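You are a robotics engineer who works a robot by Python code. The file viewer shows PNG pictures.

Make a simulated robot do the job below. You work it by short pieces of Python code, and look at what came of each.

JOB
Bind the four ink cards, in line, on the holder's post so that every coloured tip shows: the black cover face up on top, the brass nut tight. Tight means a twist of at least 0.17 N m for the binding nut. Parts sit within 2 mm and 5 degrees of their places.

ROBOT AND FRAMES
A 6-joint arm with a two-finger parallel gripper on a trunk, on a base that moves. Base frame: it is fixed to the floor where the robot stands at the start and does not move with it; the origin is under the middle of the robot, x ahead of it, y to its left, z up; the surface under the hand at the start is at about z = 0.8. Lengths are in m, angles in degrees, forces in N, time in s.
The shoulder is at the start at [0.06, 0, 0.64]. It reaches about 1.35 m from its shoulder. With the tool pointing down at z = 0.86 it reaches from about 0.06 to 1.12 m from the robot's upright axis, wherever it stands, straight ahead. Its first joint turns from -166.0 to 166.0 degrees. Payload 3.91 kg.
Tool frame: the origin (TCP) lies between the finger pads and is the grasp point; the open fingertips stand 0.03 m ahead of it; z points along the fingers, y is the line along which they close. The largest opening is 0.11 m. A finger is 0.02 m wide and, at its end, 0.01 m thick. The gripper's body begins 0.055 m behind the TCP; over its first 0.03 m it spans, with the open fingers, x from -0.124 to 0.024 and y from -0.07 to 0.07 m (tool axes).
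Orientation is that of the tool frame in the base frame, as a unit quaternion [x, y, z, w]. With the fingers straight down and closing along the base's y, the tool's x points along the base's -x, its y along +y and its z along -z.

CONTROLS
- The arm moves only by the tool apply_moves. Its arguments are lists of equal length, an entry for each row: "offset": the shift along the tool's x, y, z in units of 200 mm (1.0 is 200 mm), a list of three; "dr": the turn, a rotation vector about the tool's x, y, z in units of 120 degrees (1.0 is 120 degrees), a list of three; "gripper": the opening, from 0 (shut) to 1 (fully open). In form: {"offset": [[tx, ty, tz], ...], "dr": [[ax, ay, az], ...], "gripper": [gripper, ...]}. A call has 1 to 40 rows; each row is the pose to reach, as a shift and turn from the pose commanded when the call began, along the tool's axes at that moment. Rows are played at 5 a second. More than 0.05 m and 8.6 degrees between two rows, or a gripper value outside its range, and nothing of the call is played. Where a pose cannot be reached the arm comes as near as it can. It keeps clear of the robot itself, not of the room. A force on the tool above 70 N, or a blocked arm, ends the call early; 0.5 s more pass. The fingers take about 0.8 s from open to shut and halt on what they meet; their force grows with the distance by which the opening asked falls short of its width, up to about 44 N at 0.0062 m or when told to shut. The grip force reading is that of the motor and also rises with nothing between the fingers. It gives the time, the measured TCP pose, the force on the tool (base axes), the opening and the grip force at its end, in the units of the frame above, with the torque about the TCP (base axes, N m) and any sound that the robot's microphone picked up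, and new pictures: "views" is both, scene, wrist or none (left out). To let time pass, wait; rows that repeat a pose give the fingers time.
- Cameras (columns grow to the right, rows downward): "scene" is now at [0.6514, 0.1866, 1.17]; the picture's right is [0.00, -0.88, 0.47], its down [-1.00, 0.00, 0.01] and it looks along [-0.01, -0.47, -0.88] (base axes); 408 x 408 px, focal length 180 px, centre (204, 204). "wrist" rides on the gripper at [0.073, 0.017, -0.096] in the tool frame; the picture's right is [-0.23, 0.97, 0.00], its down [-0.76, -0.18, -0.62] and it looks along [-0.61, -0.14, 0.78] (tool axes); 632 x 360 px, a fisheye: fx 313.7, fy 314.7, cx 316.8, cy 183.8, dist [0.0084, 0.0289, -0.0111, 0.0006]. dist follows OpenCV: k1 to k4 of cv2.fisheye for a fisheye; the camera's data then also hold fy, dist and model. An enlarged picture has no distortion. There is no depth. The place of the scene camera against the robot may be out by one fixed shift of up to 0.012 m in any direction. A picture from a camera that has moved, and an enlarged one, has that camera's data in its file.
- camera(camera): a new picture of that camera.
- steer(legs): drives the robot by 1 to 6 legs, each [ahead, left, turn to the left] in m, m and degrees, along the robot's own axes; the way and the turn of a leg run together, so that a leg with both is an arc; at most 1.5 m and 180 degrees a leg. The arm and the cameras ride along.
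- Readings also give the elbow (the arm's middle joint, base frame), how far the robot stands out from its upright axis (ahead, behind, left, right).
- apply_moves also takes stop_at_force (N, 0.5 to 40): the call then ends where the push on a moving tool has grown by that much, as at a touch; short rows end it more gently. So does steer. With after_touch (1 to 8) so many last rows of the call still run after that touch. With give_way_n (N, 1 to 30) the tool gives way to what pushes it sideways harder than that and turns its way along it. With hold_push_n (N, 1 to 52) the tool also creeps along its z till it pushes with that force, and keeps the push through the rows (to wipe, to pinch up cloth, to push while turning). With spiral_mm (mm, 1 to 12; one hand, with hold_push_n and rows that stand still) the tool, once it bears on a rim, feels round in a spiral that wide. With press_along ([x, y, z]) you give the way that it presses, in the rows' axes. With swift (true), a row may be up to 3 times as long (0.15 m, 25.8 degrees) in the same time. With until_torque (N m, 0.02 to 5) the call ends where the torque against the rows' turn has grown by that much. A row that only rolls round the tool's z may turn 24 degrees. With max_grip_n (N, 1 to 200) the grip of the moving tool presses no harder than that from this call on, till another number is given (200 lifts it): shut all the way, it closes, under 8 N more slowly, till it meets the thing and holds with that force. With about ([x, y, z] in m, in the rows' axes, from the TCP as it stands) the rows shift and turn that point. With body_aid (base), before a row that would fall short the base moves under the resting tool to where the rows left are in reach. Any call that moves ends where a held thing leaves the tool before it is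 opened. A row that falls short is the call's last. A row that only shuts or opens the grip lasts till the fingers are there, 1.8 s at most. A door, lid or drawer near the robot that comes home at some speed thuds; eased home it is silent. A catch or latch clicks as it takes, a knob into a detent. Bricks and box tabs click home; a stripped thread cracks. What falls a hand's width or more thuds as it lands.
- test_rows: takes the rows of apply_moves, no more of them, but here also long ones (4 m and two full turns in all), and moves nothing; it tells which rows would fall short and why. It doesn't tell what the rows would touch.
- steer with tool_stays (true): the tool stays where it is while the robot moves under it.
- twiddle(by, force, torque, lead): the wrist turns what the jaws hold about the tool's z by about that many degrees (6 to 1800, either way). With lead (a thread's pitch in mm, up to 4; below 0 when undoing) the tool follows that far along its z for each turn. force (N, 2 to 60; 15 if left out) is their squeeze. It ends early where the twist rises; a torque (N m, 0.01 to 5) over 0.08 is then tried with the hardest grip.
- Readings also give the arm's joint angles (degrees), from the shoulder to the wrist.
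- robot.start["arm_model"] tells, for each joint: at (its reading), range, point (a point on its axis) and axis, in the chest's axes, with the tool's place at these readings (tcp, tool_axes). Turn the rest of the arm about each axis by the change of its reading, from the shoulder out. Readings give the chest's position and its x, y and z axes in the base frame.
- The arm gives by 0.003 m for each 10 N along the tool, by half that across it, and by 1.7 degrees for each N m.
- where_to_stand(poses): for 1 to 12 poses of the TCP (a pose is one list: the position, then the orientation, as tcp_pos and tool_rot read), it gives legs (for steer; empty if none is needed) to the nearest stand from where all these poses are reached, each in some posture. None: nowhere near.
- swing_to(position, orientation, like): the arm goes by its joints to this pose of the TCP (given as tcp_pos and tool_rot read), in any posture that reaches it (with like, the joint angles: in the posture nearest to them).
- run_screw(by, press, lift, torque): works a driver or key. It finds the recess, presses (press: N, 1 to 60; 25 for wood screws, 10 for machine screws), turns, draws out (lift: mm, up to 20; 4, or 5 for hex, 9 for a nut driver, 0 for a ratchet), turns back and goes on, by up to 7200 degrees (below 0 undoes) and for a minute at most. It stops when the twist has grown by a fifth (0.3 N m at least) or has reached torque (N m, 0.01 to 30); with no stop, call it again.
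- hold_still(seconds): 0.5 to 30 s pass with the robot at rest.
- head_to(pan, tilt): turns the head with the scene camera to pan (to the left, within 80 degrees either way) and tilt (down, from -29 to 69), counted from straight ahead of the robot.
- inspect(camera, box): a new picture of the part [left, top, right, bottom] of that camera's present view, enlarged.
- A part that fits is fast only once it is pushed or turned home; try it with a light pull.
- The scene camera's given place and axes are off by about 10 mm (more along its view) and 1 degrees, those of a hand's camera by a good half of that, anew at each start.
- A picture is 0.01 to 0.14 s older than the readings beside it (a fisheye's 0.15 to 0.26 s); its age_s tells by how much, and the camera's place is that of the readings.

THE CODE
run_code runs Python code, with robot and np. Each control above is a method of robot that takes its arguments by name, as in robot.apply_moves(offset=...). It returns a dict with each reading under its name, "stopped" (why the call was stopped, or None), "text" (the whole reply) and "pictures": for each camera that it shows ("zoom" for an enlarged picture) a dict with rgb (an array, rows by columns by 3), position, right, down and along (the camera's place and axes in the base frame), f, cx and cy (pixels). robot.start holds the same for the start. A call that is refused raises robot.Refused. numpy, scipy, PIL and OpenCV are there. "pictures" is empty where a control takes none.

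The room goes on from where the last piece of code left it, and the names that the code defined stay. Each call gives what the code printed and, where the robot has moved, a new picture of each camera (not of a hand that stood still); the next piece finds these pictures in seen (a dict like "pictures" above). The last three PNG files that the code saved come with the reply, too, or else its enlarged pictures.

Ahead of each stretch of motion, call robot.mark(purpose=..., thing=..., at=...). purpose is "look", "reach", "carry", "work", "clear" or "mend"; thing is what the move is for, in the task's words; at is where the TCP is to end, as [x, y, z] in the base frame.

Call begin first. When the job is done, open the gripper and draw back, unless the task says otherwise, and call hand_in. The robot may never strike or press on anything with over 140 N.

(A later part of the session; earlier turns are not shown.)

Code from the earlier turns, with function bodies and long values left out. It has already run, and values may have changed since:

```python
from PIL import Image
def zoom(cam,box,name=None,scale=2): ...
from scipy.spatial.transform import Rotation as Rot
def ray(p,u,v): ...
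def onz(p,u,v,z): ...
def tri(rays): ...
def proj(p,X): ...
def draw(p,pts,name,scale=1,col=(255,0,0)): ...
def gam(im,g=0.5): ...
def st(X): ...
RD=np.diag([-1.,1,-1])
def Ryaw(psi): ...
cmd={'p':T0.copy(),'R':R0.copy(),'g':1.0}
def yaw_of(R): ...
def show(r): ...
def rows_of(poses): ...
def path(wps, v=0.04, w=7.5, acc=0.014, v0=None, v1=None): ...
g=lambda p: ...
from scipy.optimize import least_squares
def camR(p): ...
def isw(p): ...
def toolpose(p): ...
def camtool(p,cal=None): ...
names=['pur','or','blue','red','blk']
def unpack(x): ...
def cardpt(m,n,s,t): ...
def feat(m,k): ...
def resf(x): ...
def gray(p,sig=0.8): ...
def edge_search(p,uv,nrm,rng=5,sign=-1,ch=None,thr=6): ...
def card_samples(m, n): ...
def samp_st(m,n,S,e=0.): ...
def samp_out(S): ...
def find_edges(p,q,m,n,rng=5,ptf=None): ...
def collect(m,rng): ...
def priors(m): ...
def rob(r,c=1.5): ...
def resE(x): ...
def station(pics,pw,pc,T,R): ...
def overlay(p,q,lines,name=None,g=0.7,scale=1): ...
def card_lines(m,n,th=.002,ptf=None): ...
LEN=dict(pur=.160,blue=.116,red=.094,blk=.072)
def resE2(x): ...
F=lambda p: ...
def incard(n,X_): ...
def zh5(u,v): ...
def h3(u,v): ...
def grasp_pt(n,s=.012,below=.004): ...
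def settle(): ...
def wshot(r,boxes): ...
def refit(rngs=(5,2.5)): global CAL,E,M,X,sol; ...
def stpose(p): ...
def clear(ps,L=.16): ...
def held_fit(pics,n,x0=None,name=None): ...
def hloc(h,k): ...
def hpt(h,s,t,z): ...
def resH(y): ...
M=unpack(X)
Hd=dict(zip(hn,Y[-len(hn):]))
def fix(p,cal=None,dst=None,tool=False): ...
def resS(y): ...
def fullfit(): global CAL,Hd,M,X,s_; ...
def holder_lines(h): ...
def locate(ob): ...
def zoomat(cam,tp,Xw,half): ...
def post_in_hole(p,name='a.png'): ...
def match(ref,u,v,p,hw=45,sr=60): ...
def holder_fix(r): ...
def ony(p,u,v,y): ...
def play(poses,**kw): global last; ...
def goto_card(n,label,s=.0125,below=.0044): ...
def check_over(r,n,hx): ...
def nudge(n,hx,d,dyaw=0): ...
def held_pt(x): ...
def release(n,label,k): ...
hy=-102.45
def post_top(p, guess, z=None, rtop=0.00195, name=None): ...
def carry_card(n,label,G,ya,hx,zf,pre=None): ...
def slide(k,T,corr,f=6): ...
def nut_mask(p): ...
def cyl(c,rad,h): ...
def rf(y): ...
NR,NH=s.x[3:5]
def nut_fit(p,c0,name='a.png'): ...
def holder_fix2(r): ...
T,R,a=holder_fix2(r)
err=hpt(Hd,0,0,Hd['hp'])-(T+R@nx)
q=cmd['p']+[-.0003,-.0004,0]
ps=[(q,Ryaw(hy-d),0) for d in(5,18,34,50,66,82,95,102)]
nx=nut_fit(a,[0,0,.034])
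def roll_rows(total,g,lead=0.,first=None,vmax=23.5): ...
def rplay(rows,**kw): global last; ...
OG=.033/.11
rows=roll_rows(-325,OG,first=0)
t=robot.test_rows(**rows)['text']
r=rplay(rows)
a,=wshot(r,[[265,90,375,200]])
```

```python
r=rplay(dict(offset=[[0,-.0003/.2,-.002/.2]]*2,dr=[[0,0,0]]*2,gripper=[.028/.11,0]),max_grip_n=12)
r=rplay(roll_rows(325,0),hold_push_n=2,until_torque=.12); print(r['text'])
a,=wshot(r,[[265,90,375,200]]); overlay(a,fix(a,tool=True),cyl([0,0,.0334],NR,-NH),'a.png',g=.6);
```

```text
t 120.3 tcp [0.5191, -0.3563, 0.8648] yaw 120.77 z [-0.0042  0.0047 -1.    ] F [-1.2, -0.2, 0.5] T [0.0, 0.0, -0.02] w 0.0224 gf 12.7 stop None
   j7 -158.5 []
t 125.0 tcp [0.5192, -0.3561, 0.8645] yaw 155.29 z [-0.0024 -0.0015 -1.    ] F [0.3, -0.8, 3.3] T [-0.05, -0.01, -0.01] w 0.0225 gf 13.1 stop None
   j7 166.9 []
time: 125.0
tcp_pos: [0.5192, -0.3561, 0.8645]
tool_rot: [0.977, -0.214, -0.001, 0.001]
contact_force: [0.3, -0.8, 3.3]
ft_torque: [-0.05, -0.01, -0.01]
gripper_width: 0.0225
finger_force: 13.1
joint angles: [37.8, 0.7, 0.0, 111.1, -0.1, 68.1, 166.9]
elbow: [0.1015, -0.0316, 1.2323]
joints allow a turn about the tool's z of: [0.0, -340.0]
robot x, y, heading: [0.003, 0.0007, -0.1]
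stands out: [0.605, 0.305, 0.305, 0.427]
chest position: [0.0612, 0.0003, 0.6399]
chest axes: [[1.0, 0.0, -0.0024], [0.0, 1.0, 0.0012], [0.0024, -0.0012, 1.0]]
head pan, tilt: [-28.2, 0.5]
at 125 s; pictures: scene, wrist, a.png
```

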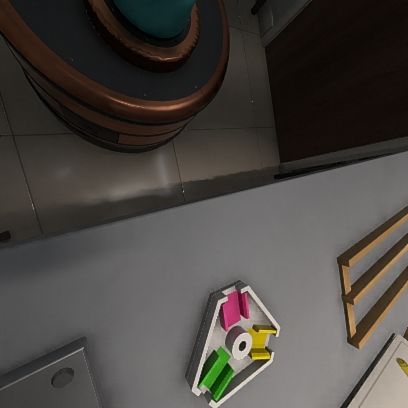

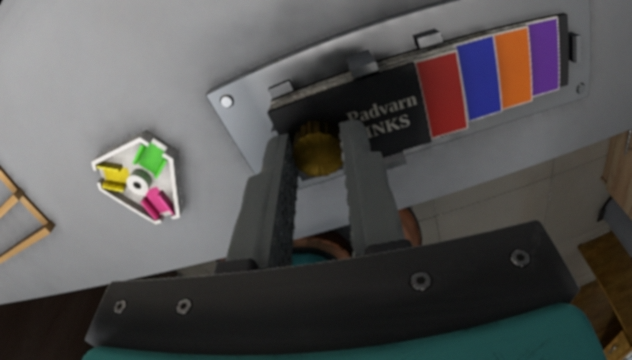

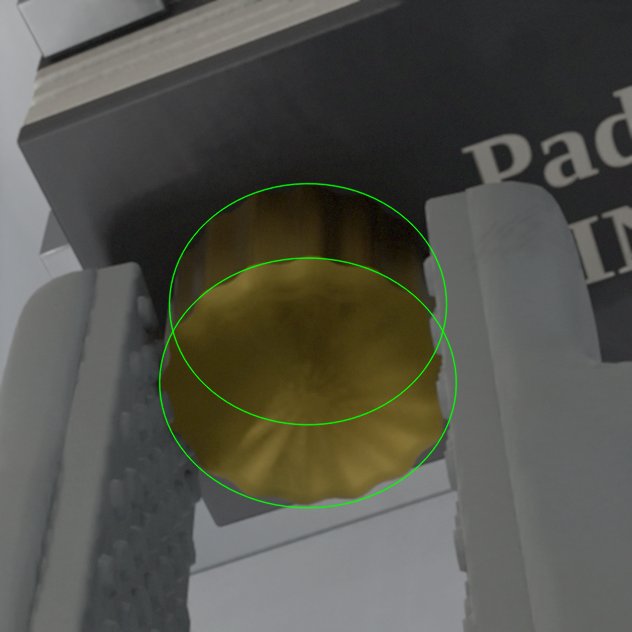

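```python
turned=427; ref_a=a
def nut_top_fit(p,c0):
    q=fix(p,tool=True); c=np.array(c0,float); u=np.r_[np.linspace(-.8,.8,30),np.pi+np.linspace(-.8,.8,30)]
    ring=lambda c:np.stack([c[0]+.0115*np.cos(u),c[1]+.0115*np.sin(u),c[2]+0*u],1)
    G=p['rgb'].astype(float); pp={'rgb':np.repeat(np.clip((G[...,1]-G[...,2])*2+50,0,255)[...,None],3,2)}
    for rng in(18,8,6):
        uv=proj(q,ring(c)); nr=uv-proj(q,c); nr/=np.linalg.norm(nr,axis=1)[:,None]
        e_,ok=edge_search(pp,uv,nr,rng,sign=-1,thr=3)
        c=least_squares(lambda y:rob(((proj(q,ring(y))-e_)*nr).sum(1)[ok],4),c,x_scale=.001).x
    return c,proj(q,c)[0]
def progress(p):
    c,uv=nut_top_fit(p,[0,0,.022]); c0,uv0=nut_top_fit(ref_a,[0,0,.022])
    m1=match(ref_a,45,120,p,hw=35,sr=30); m2=match(ref_a,540,130,p,hw=35,sr=30)
    sh=(m1[1]-120+m2[1]-130)/2
    print('   nut top in tool',c*1000,'sank since ref (mm) %.2f'%((sh-(uv[1]-uv0[1]))/6.),round(m1[2],2),round(m2[2],2))
def stroke(total=325,**kw):
    global turned
    rows=roll_rows(-325,OG,first=0); r=rplay(rows); assert r['stopped'] is None
    R=Rot.from_quat(r['tool_rot']).as_matrix(); want=np.array([.5190,-.3559,.8308-turned/360*.001+.0338]); d=want-np.array(r['tcp_pos'])
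    d=np.where(np.abs(d)>[.0008,.0008,.0012],d*.6,0); o=(R.T@d/.2).tolist()
    r=rplay(dict(offset=[o]*2,dr=[[0,0,0]]*2,gripper=[.028/.11,0]) if d.any() else dict(offset=[o],dr=[[0,0,0]],gripper=[0]),max_grip_n=12); assert .02<r['gripper_width']<.025
    j=r['joint angles'][-1]
    r=rplay(roll_rows(total,0,**kw),hold_push_n=2,until_torque=.10); turned+=r['joint angles'][-1]-j
    a,=wshot(r,[[265,90,375,200]]); overlay(a,fix(a,tool=True),cyl([0,0,.0334],NR,-NH),'a.png',g=.6)
    if r['stopped'] is None and total==325: progress(a)
    return r
for i in range(2):
    r=stroke()
    if r['stopped']: break
print(turned)
```

```text
t 129.2 tcp [0.5192, -0.3568, 0.8632] yaw 120.77 z [ 0.0037  0.0025 -1.    ] F [-0.6, 0.2, -0.4] T [-0.02, 0.02, -0.01] w 0.0327 gf 0.0 stop None
   j7 -158.7 []
t 130.6 tcp [0.519, -0.356, 0.8628] yaw 120.77 z [-0.0017  0.001  -1.    ] F [-0.3, 1.1, 1.9] T [0.06, 0.04, -0.02] w 0.0226 gf 9.3 stop None
   j7 -158.7 []
t 135.4 tcp [0.5178, -0.3558, 0.8621] yaw 155.76 z [-0.0052 -0.005  -1.    ] F [-1.4, -1.0, 1.8] T [-0.04, -0.04, 0.03] w 0.0226 gf 9.6 stop None
   j7 166.8 []
   nut top in tool [ 0.5984  0.1517 19.4325] sank since ref (mm) 0.39 1.0 1.0
t 139.3 tcp [0.5213, -0.3566, 0.8611] yaw 120.82 z [-0.0002 -0.0045 -1.    ] F [0.1, 0.8, 0.0] T [0.01, 0.01, 0.0] w 0.0325 gf 0.0 stop None
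   j7 -158.4 []
t 140.4 tcp [0.519, -0.357, 0.8622] yaw 120.67 z [-0.001  -0.0017 -1.    ] F [0.6, 0.0, 1.9] T [-0.04, -0.01, 0.05] w 0.0226 gf 8.3 stop None
   j7 -158.5 []
t 145.2 tcp [0.519, -0.3564, 0.8616] yaw 155.18 z [ 0.0015 -0.0024 -1.    ] F [0.5, 2.2, 3.8] T [0.01, 0.01, 0.02] w 0.0226 gf 8.6 stop None
   j7 166.9 []
   nut top in tool [ 0.321   0.0751 19.8022] sank since ref (mm) 1.12 0.99 0.98
1077.9
at 145 s; pictures: scene, wrist, a.png
```

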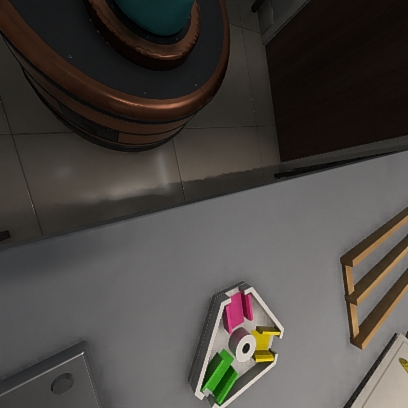

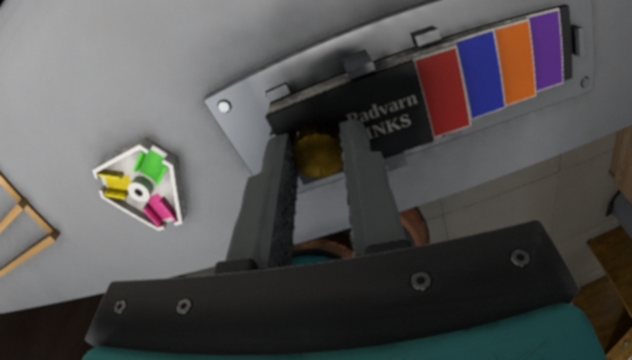

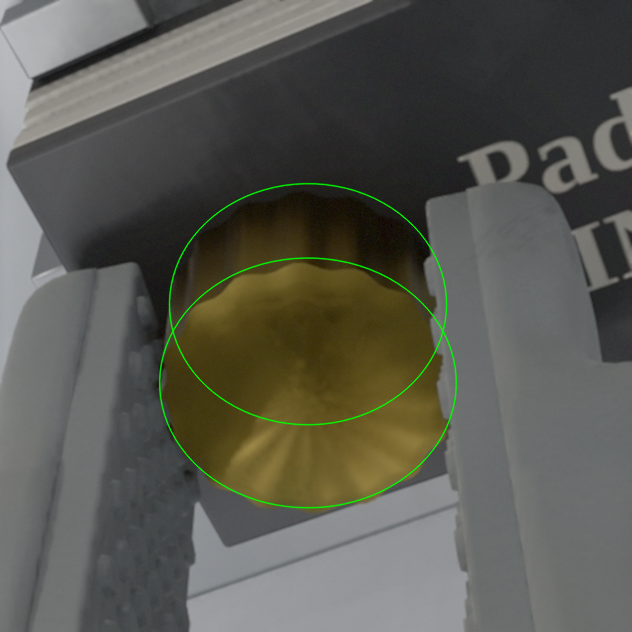

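```python
for i in range(2):
    r=stroke()
    if r['stopped']: break
print(turned)
```

```text
t 150.2 tcp [0.5195, -0.3575, 0.8597] yaw 120.67 z [ 0.001   0.0017 -1.    ] F [0.0, -0.2, -0.8] T [-0.01, 0.0, -0.04] w 0.0326 gf 0.0 stop None
   j7 -158.7 []
t 151.3 tcp [0.5196, -0.3565, 0.8607] yaw 120.67 z [-0.0017  0.001  -1.    ] F [-1.7, 0.7, 1.2] T [0.0, -0.02, 0.01] w 0.0224 gf 8.5 stop None
   j7 -158.5 []
t 156.0 tcp [0.5194, -0.3552, 0.8608] yaw 155.51 z [-0.0028 -0.0035 -1.    ] F [0.2, -1.4, 0.8] T [-0.05, 0.01, 0.04] w 0.0224 gf 7.7 stop None
   j7 166.8 []
   nut top in tool [ 0.5381  0.1599 19.5138] sank since ref (mm) 1.72 1.0 0.99
t 160.1 tcp [0.5185, -0.3561, 0.859] yaw 120.67 z [ 0.0037  0.0025 -1.    ] F [0.3, 0.2, -0.1] T [0.04, 0.03, 0.02] w 0.0327 gf 0.0 stop None
   j7 -158.7 []
t 161.2 tcp [0.5193, -0.3572, 0.861] yaw 120.67 z [-0.0025  0.0037 -1.    ] F [-1.0, 0.6, 1.2] T [-0.01, 0.01, 0.04] w 0.0225 gf 8.2 stop None
   j7 -158.7 []
t 162.6 tcp [0.519, -0.3572, 0.8607] yaw 80.92 z [-0.0028  0.0002 -1.    ] F [-0.4, 1.5, 0.5] T [0.03, -0.01, -0.06] w 0.0226 gf 8.9 stop stopped in row 4: the torque grew by the amount asked; the commanded pose is now the measured one
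   j7 -118.7 []
1443.2
at 163 s; pictures: scene, wrist, a.png
```

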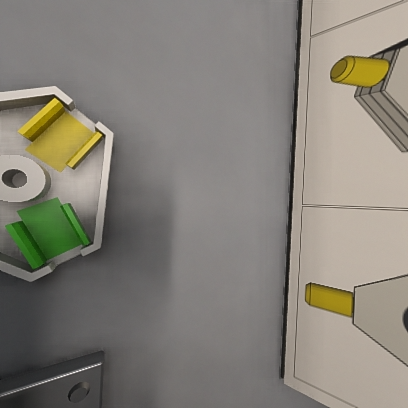

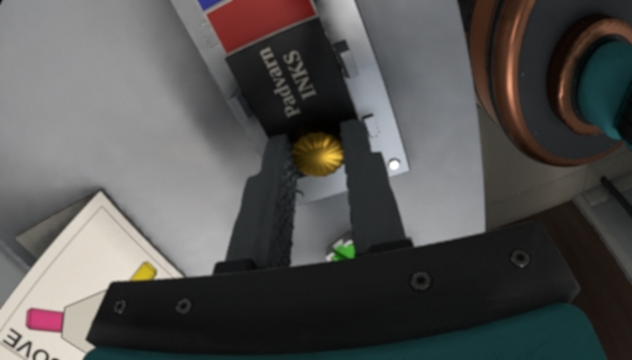

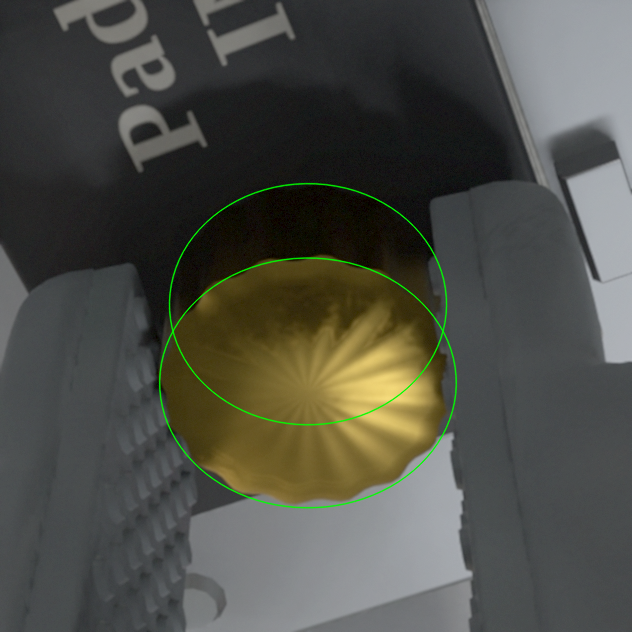

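```python
r=settle(); a,b=wshot(r,[[265,90,375,200],[200,0,420,220]]); T,R=a['_tp']
def cover_fit(b,T,R,name='b.png'):
    Rc=R.T@Rot.from_euler('z',Hd['a']).as_matrix()@RD.T; rv=Rot.from_matrix(Rc).as_rotvec()
    x=np.r_[R.T@(hpt(Hd,0,0,.015)-T),rv]; q=fix(b,tool=True)
    overlay(b,q,card_lines(M,'blk',0,held_pt(x))+[(np.array(l)-T)@R for l in holder_lines(Hd)],name,g=.55,scale=2)
cover_fit(b,T,R)
def nut_h(p,u,v,dst=None):
    o,d=ray(fix(p,dst=dst),u,v); x,e_=tri([(o,d),(hpt(Hd,0,0,0),np.array([0,0,1.]))]); return (x[2]-Hd['z']-.015-NH)*1000,e_[0]*2000
print(nut_h(a,307,390))
Image.fromarray(gam(a['rgb'],.4)).resize((1264,1264),Image.BICUBIC).save('a.png')
```

```text
t 163.2 tcp [0.5194, -0.3573, 0.8607] yaw 80.92 z [-0.0069  0.002  -1.    ] F [-0.3, 1.5, -0.1] T [0.01, 0.01, -0.07] w 0.0225 gf 8.7 stop None
(np.float64(0.6044646157379007), 0.4209050457335909)
at 163 s; pictures: scene, wrist, b.png, a.png
```

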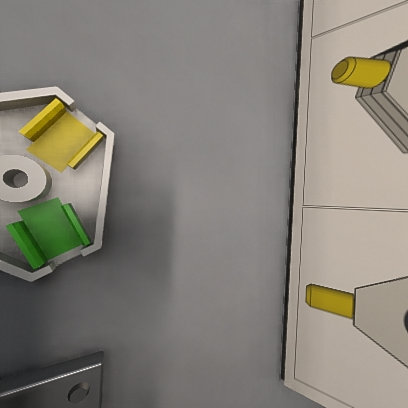

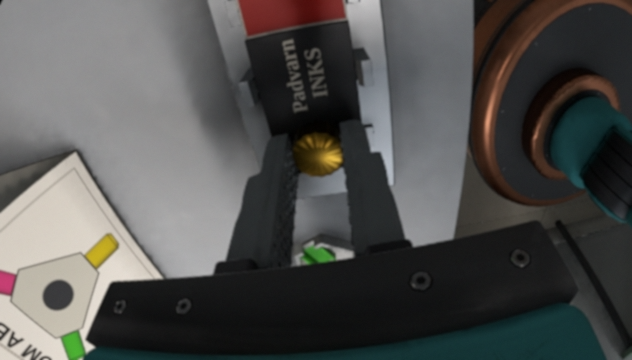

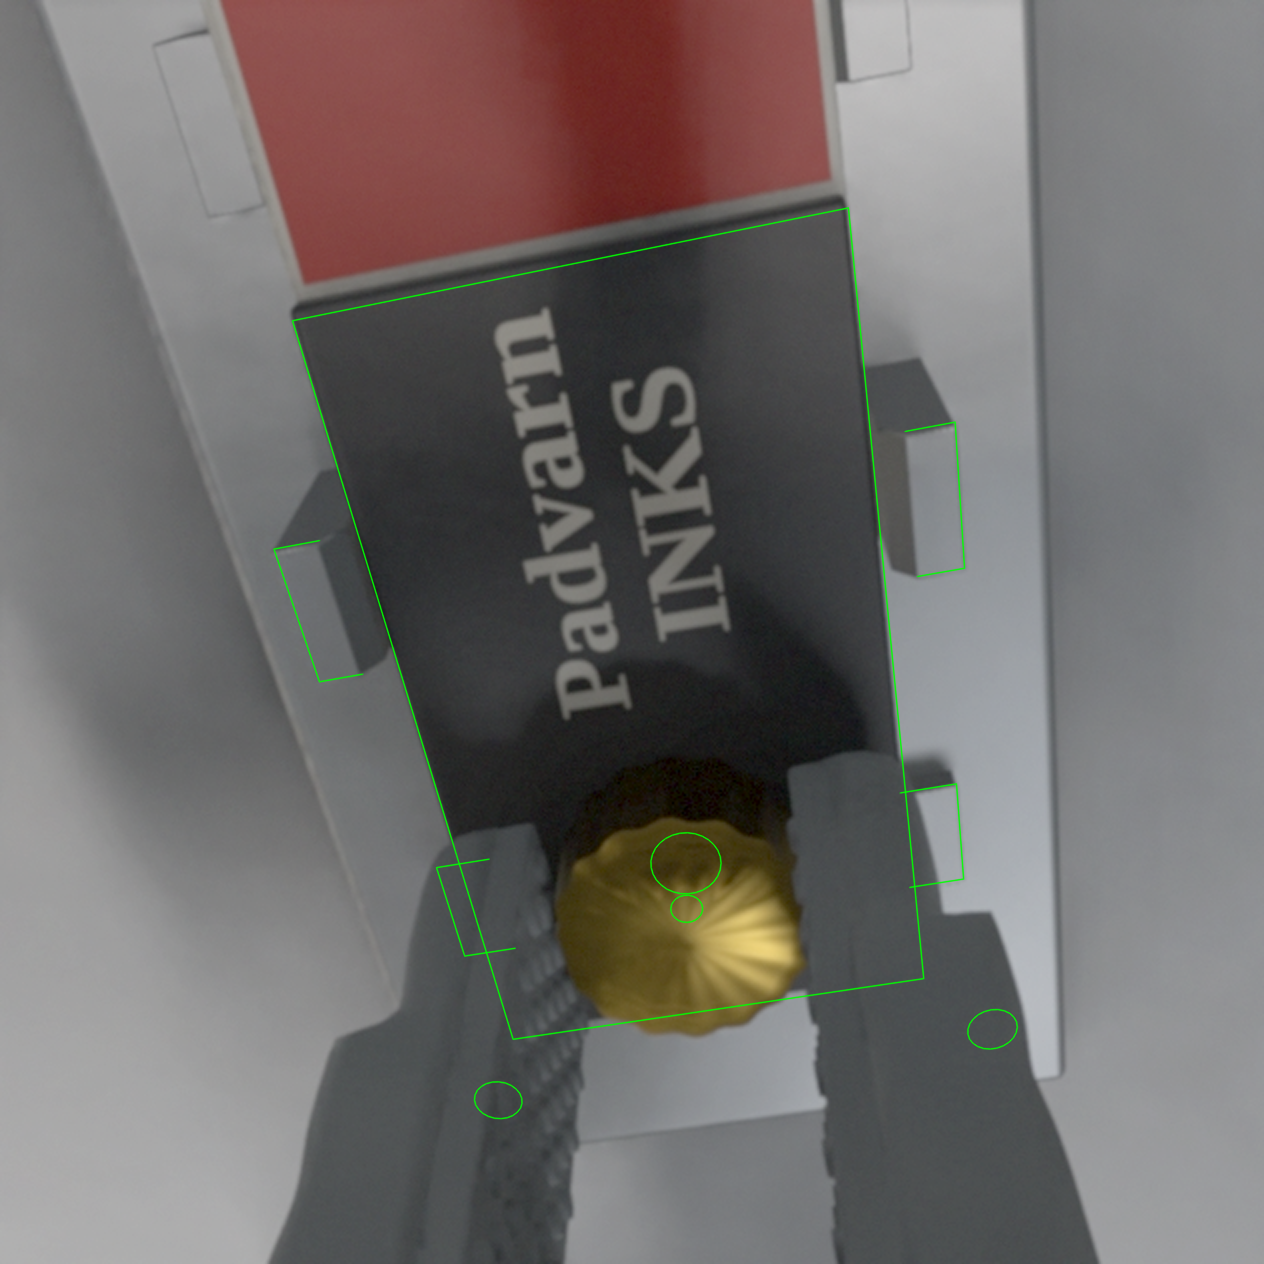

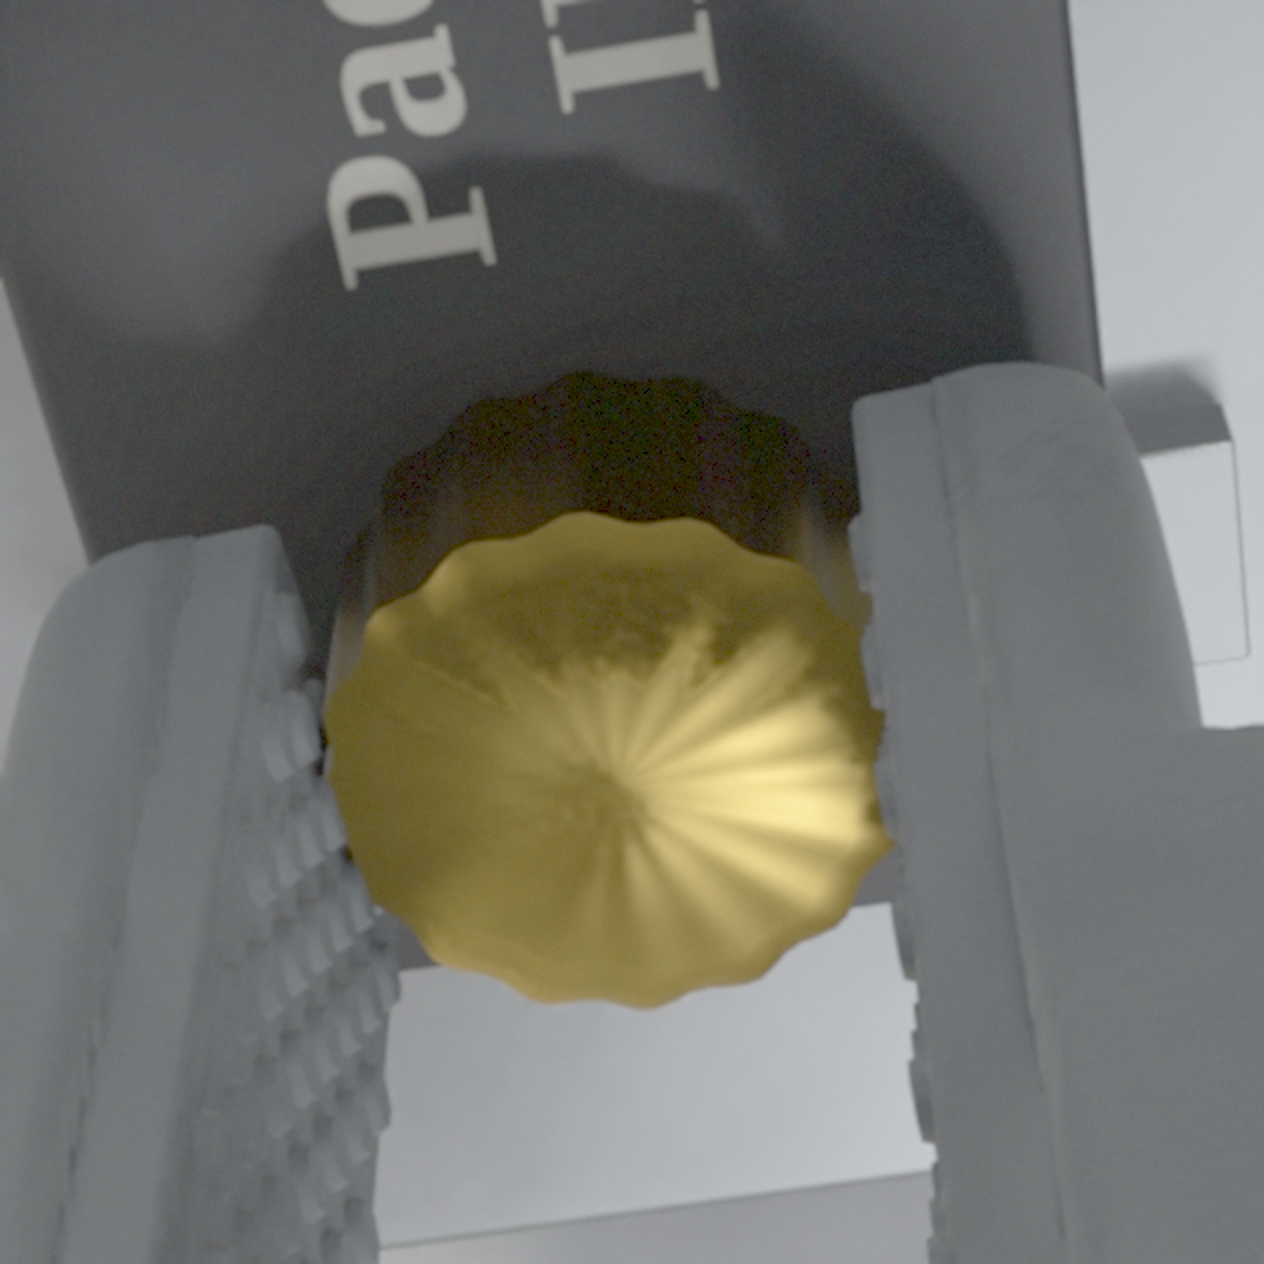

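```python
th=np.r_[0,0,np.arange(1,37)*5.]
r=rplay(dict(offset=[[0,0,float(t/360/200)] for t in th],dr=[[0,0,float(t/120)] for t in th],gripper=[0]*len(th)),max_grip_n=35,until_torque=.24)
r=settle()
```

```text
t 165.5 tcp [0.5191, -0.3583, 0.8604] yaw 63.91 z [-0.0053  0.0085 -0.9999] F [-0.3, 2.0, 1.5] T [-0.01, -0.03, -0.16] w 0.0221 gf 32.9 stop stopped in row 6: the torque grew by the amount asked; the commanded pose is now the measured one
   j7 -102.1 []
t 166.0 tcp [0.5191, -0.3583, 0.8604] yaw 64.01 z [-0.0053  0.0085 -1.    ] F [-1.5, 1.5, 1.0] T [0.02, -0.01, -0.16] w 0.0221 gf 33.5 stop None
at 166 s; pictures: scene, wrist
```

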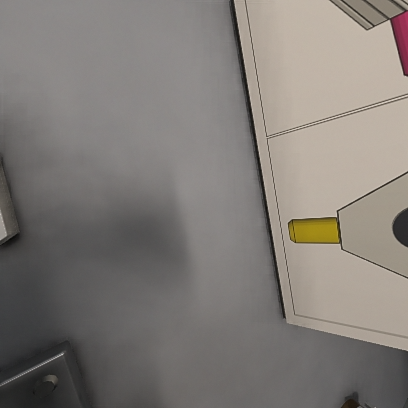

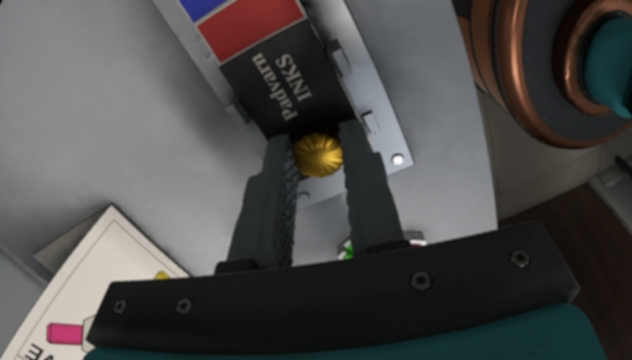

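```python
th=np.arange(1,6)*3.
r=rplay(dict(offset=[[0,0,0] for t in th],dr=[[0,0,float(t/120)] for t in th],gripper=[0]*len(th)),until_torque=.6)
r=settle()
a,b=wshot(r,[[265,90,375,200],[190,0,430,240]]); cover_fit(b,*a['_tp'],name='a.png')
```

```text
t 168.4 tcp [0.5193, -0.3579, 0.8605] yaw 49.80 z [-0.0062  0.0038 -1.    ] F [-0.6, 0.8, -0.8] T [0.03, -0.01, 0.42] w 0.0223 gf 33.3 stop None
   j7 -87.8 []
t 168.9 tcp [0.5193, -0.3579, 0.8605] yaw 49.80 z [-0.007   0.0056 -1.    ] F [-1.1, 0.5, 0.5] T [0.09, 0.05, 0.34] w 0.0223 gf 33.5 stop None
at 169 s; pictures: scene, wrist, a.png
```

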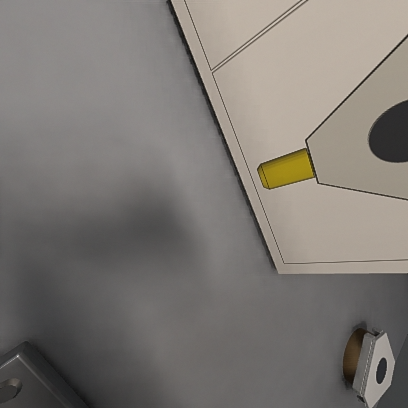

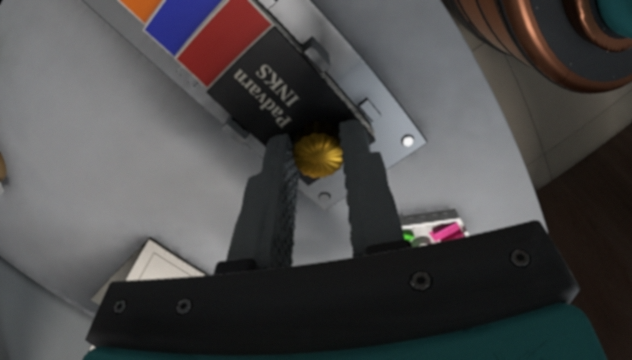

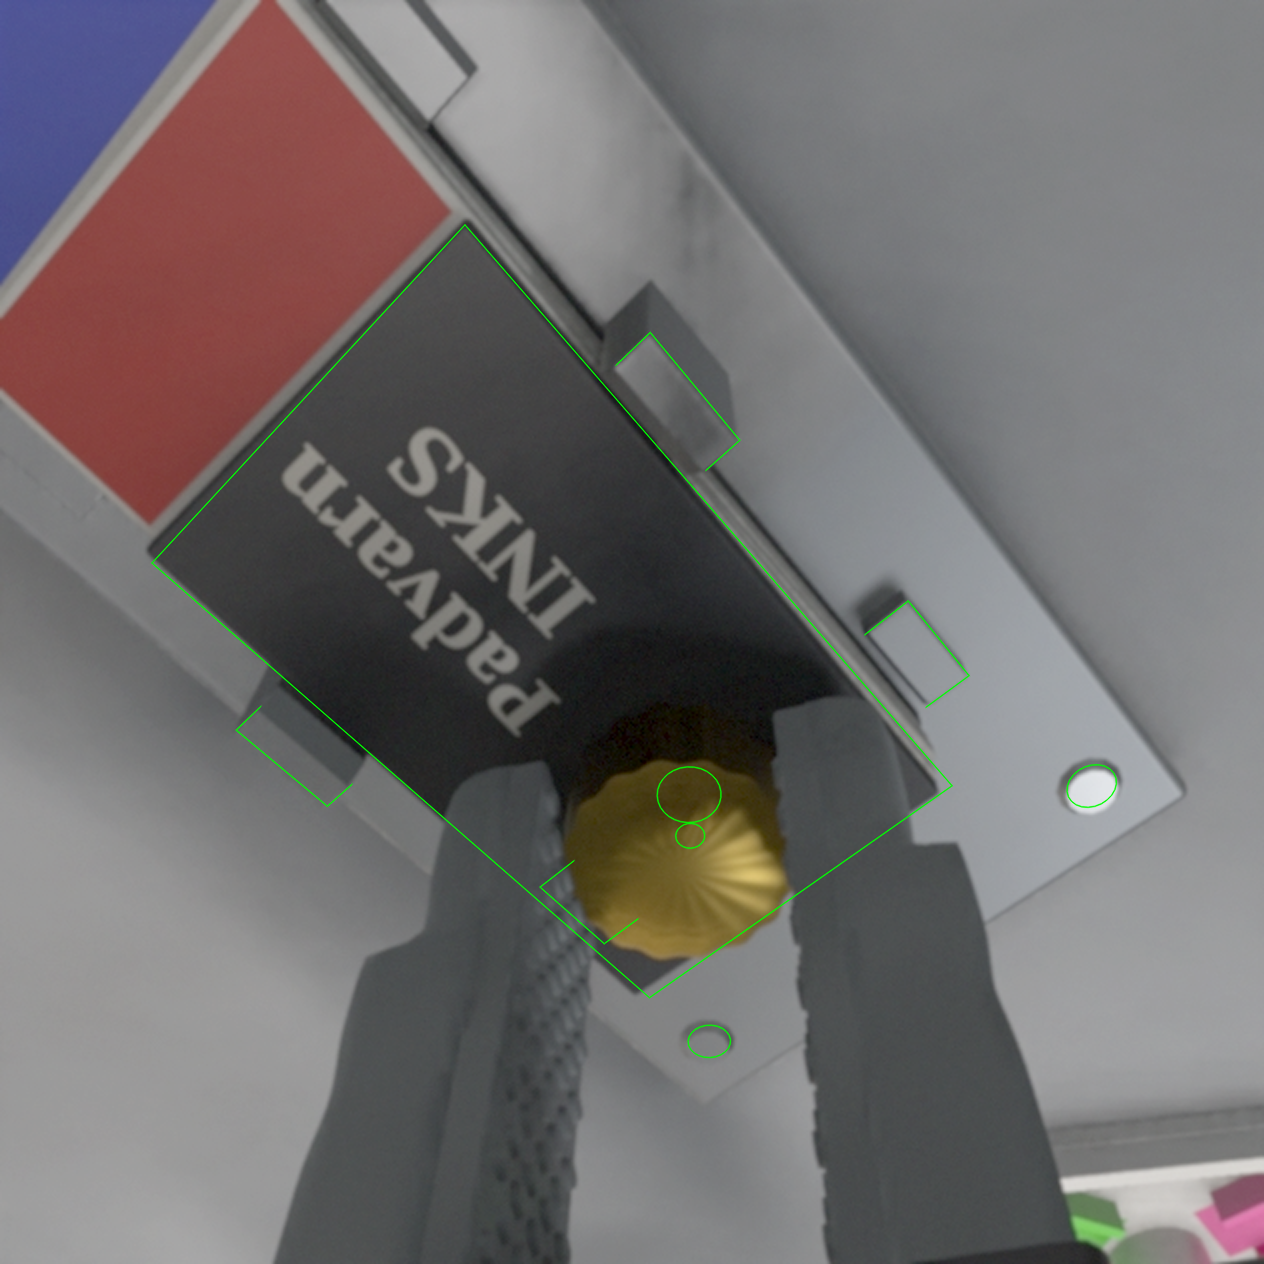

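```python
print(last['text'])
cmd['p']=np.array(r['tcp_pos']); cmd['R']=Ryaw(49.3); cmd['g']=0
end=np.array([.46,-.41,.97])
robot.mark(purpose='clear',thing='brass nut',at=end.tolist())
r=play([(cmd['p'],cmd['R'],.04/.11)]); assert r['gripper_width']>.03
ps=path([(*(cmd['p']+[0,0,.035]),49.3,.5),(*end,49.3,1)],v=.035,v0=.008,v1=.008)
t=robot.test_rows(**rows_of(ps))['text']; print(len(ps),clear(ps,.03),t); assert 'every row' in t
play(ps); r=settle()
a,=wshot(r,[[200,0,440,240]]); tp=a['_tp']
fin=zoomat('wrist',tp,hpt(Hd,.06,0,.01),115)
Image.fromarray(gam(fin['rgb'],.75)).resize((1264,1264),Image.BICUBIC).save('a.png')
L=[[hpt(Hd,s_,t_,.003*(k+1)) for s_,t_ in((LEN[n]-.04,.022),(LEN[n]-.018,.022),(LEN[n]-.018,-.022),(LEN[n]-.04,-.022))] for k,n in enumerate(names)]
overlay(fin,fix(fin),L+holder_lines(Hd)[1:]+cyl(hpt(Hd,0,0,.015),NR,NH),'b.png',scale=2);
```

```text
time: 168.4
tcp_pos: [0.5193, -0.3579, 0.8605]
tool_rot: [-0.421, 0.907, 0.003, -0.002]
contact_force: [-0.6, 0.8, -0.8]
ft_torque: [0.03, -0.01, 0.42]
gripper_width: 0.0223
finger_force: 33.3
joint angles: [37.9, 0.9, 0.0, 111.2, 0.1, 68.1, -87.8]
elbow: [0.1042, -0.0373, 1.232]
joints allow a turn about the tool's z of: [260.0, -80.0]
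robot x, y, heading: [0.003, 0.0007, -0.1]
stands out: [0.656, 0.305, 0.305, 0.426]
chest position: [0.0614, 0.0003, 0.6399]
chest axes: [[1.0, 0.0, -0.0027], [0.0, 1.0, 0.0013], [0.0027, -0.0013, 1.0]]
head pan, tilt: [-28.2, 0.5]
t 169.4 tcp [0.5194, -0.357, 0.8617] yaw 49.18 z [-0.006   0.0083 -0.9999] F [0.7, 0.3, -0.2] T [0.01, -0.02, -0.03] w 0.0402 gf 0.1 stop None
9 0.09412019792316285 every row is in reach
t 171.7 tcp [0.4588, -0.4092, 0.9694] yaw 49.29 z [-0.008  0.003 -1.   ] F [-0.4, -0.5, 0.7] T [0.0, 0.03, 0.01] w 0.1081 gf 0.1 stop None
t 172.2 tcp [0.4591, -0.4096, 0.9689] yaw 49.29 z [-0.008  0.003 -1.   ] F [-0.2, 0.2, -0.3] T [-0.02, -0.01, -0.01] w 0.1081 gf 0.0 stop None
at 172 s; pictures: scene, wrist, a.png, b.png
```

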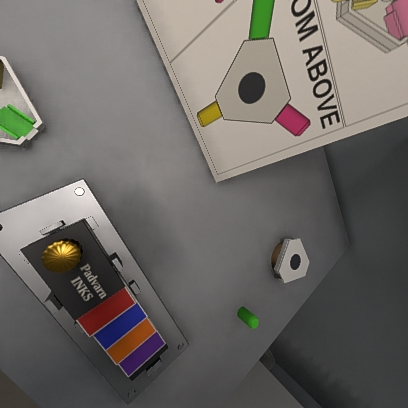

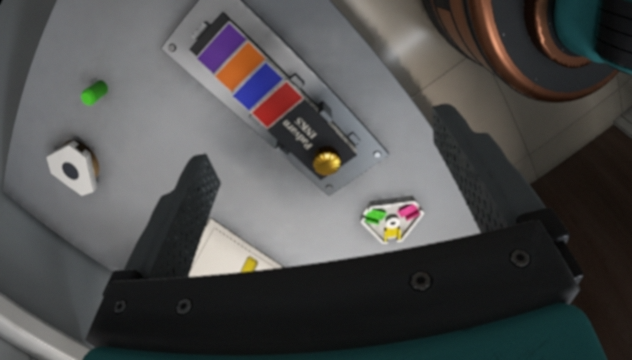

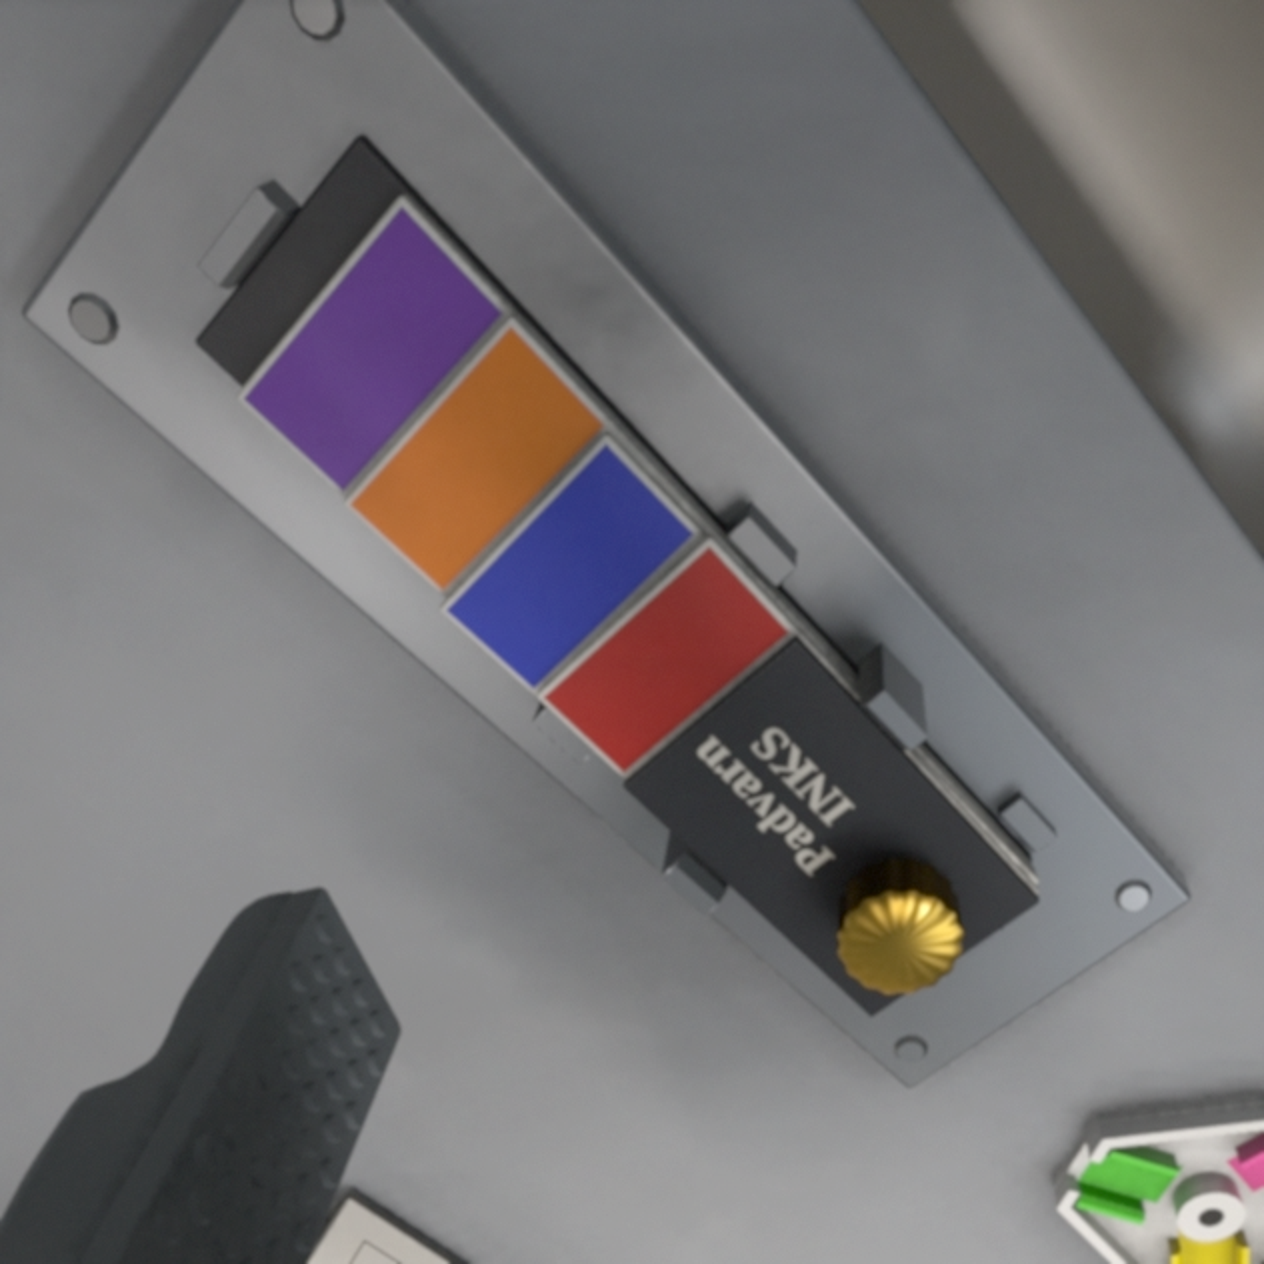

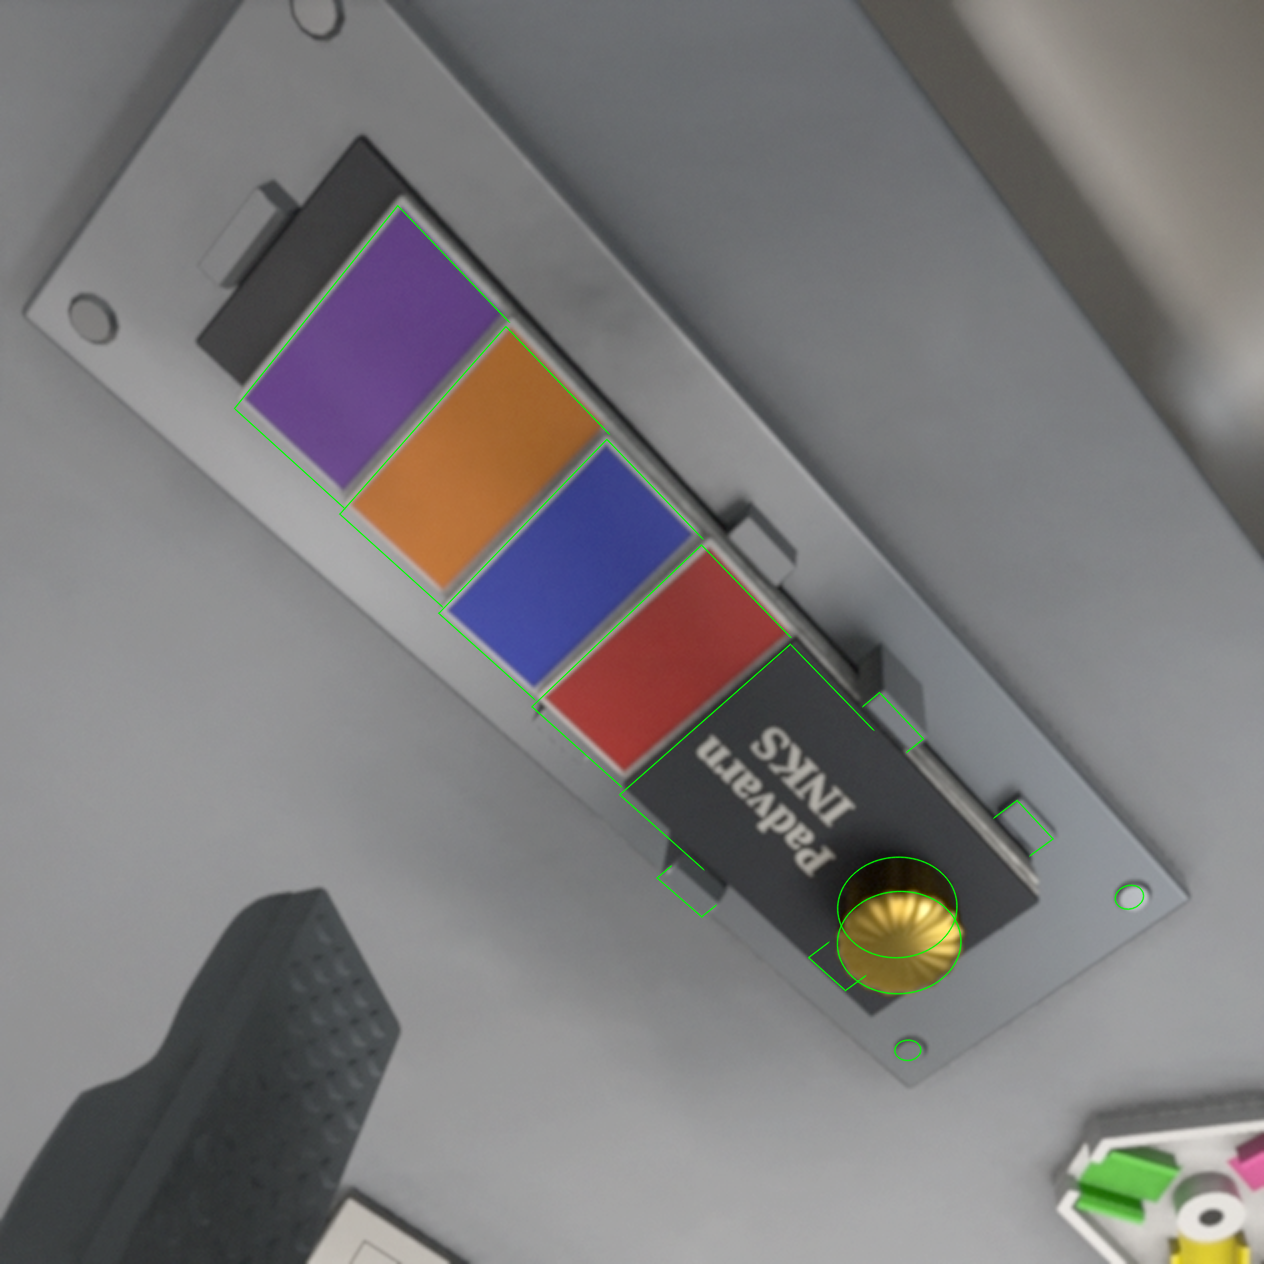

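Request:
hand_in()

```text
Handed in.
```

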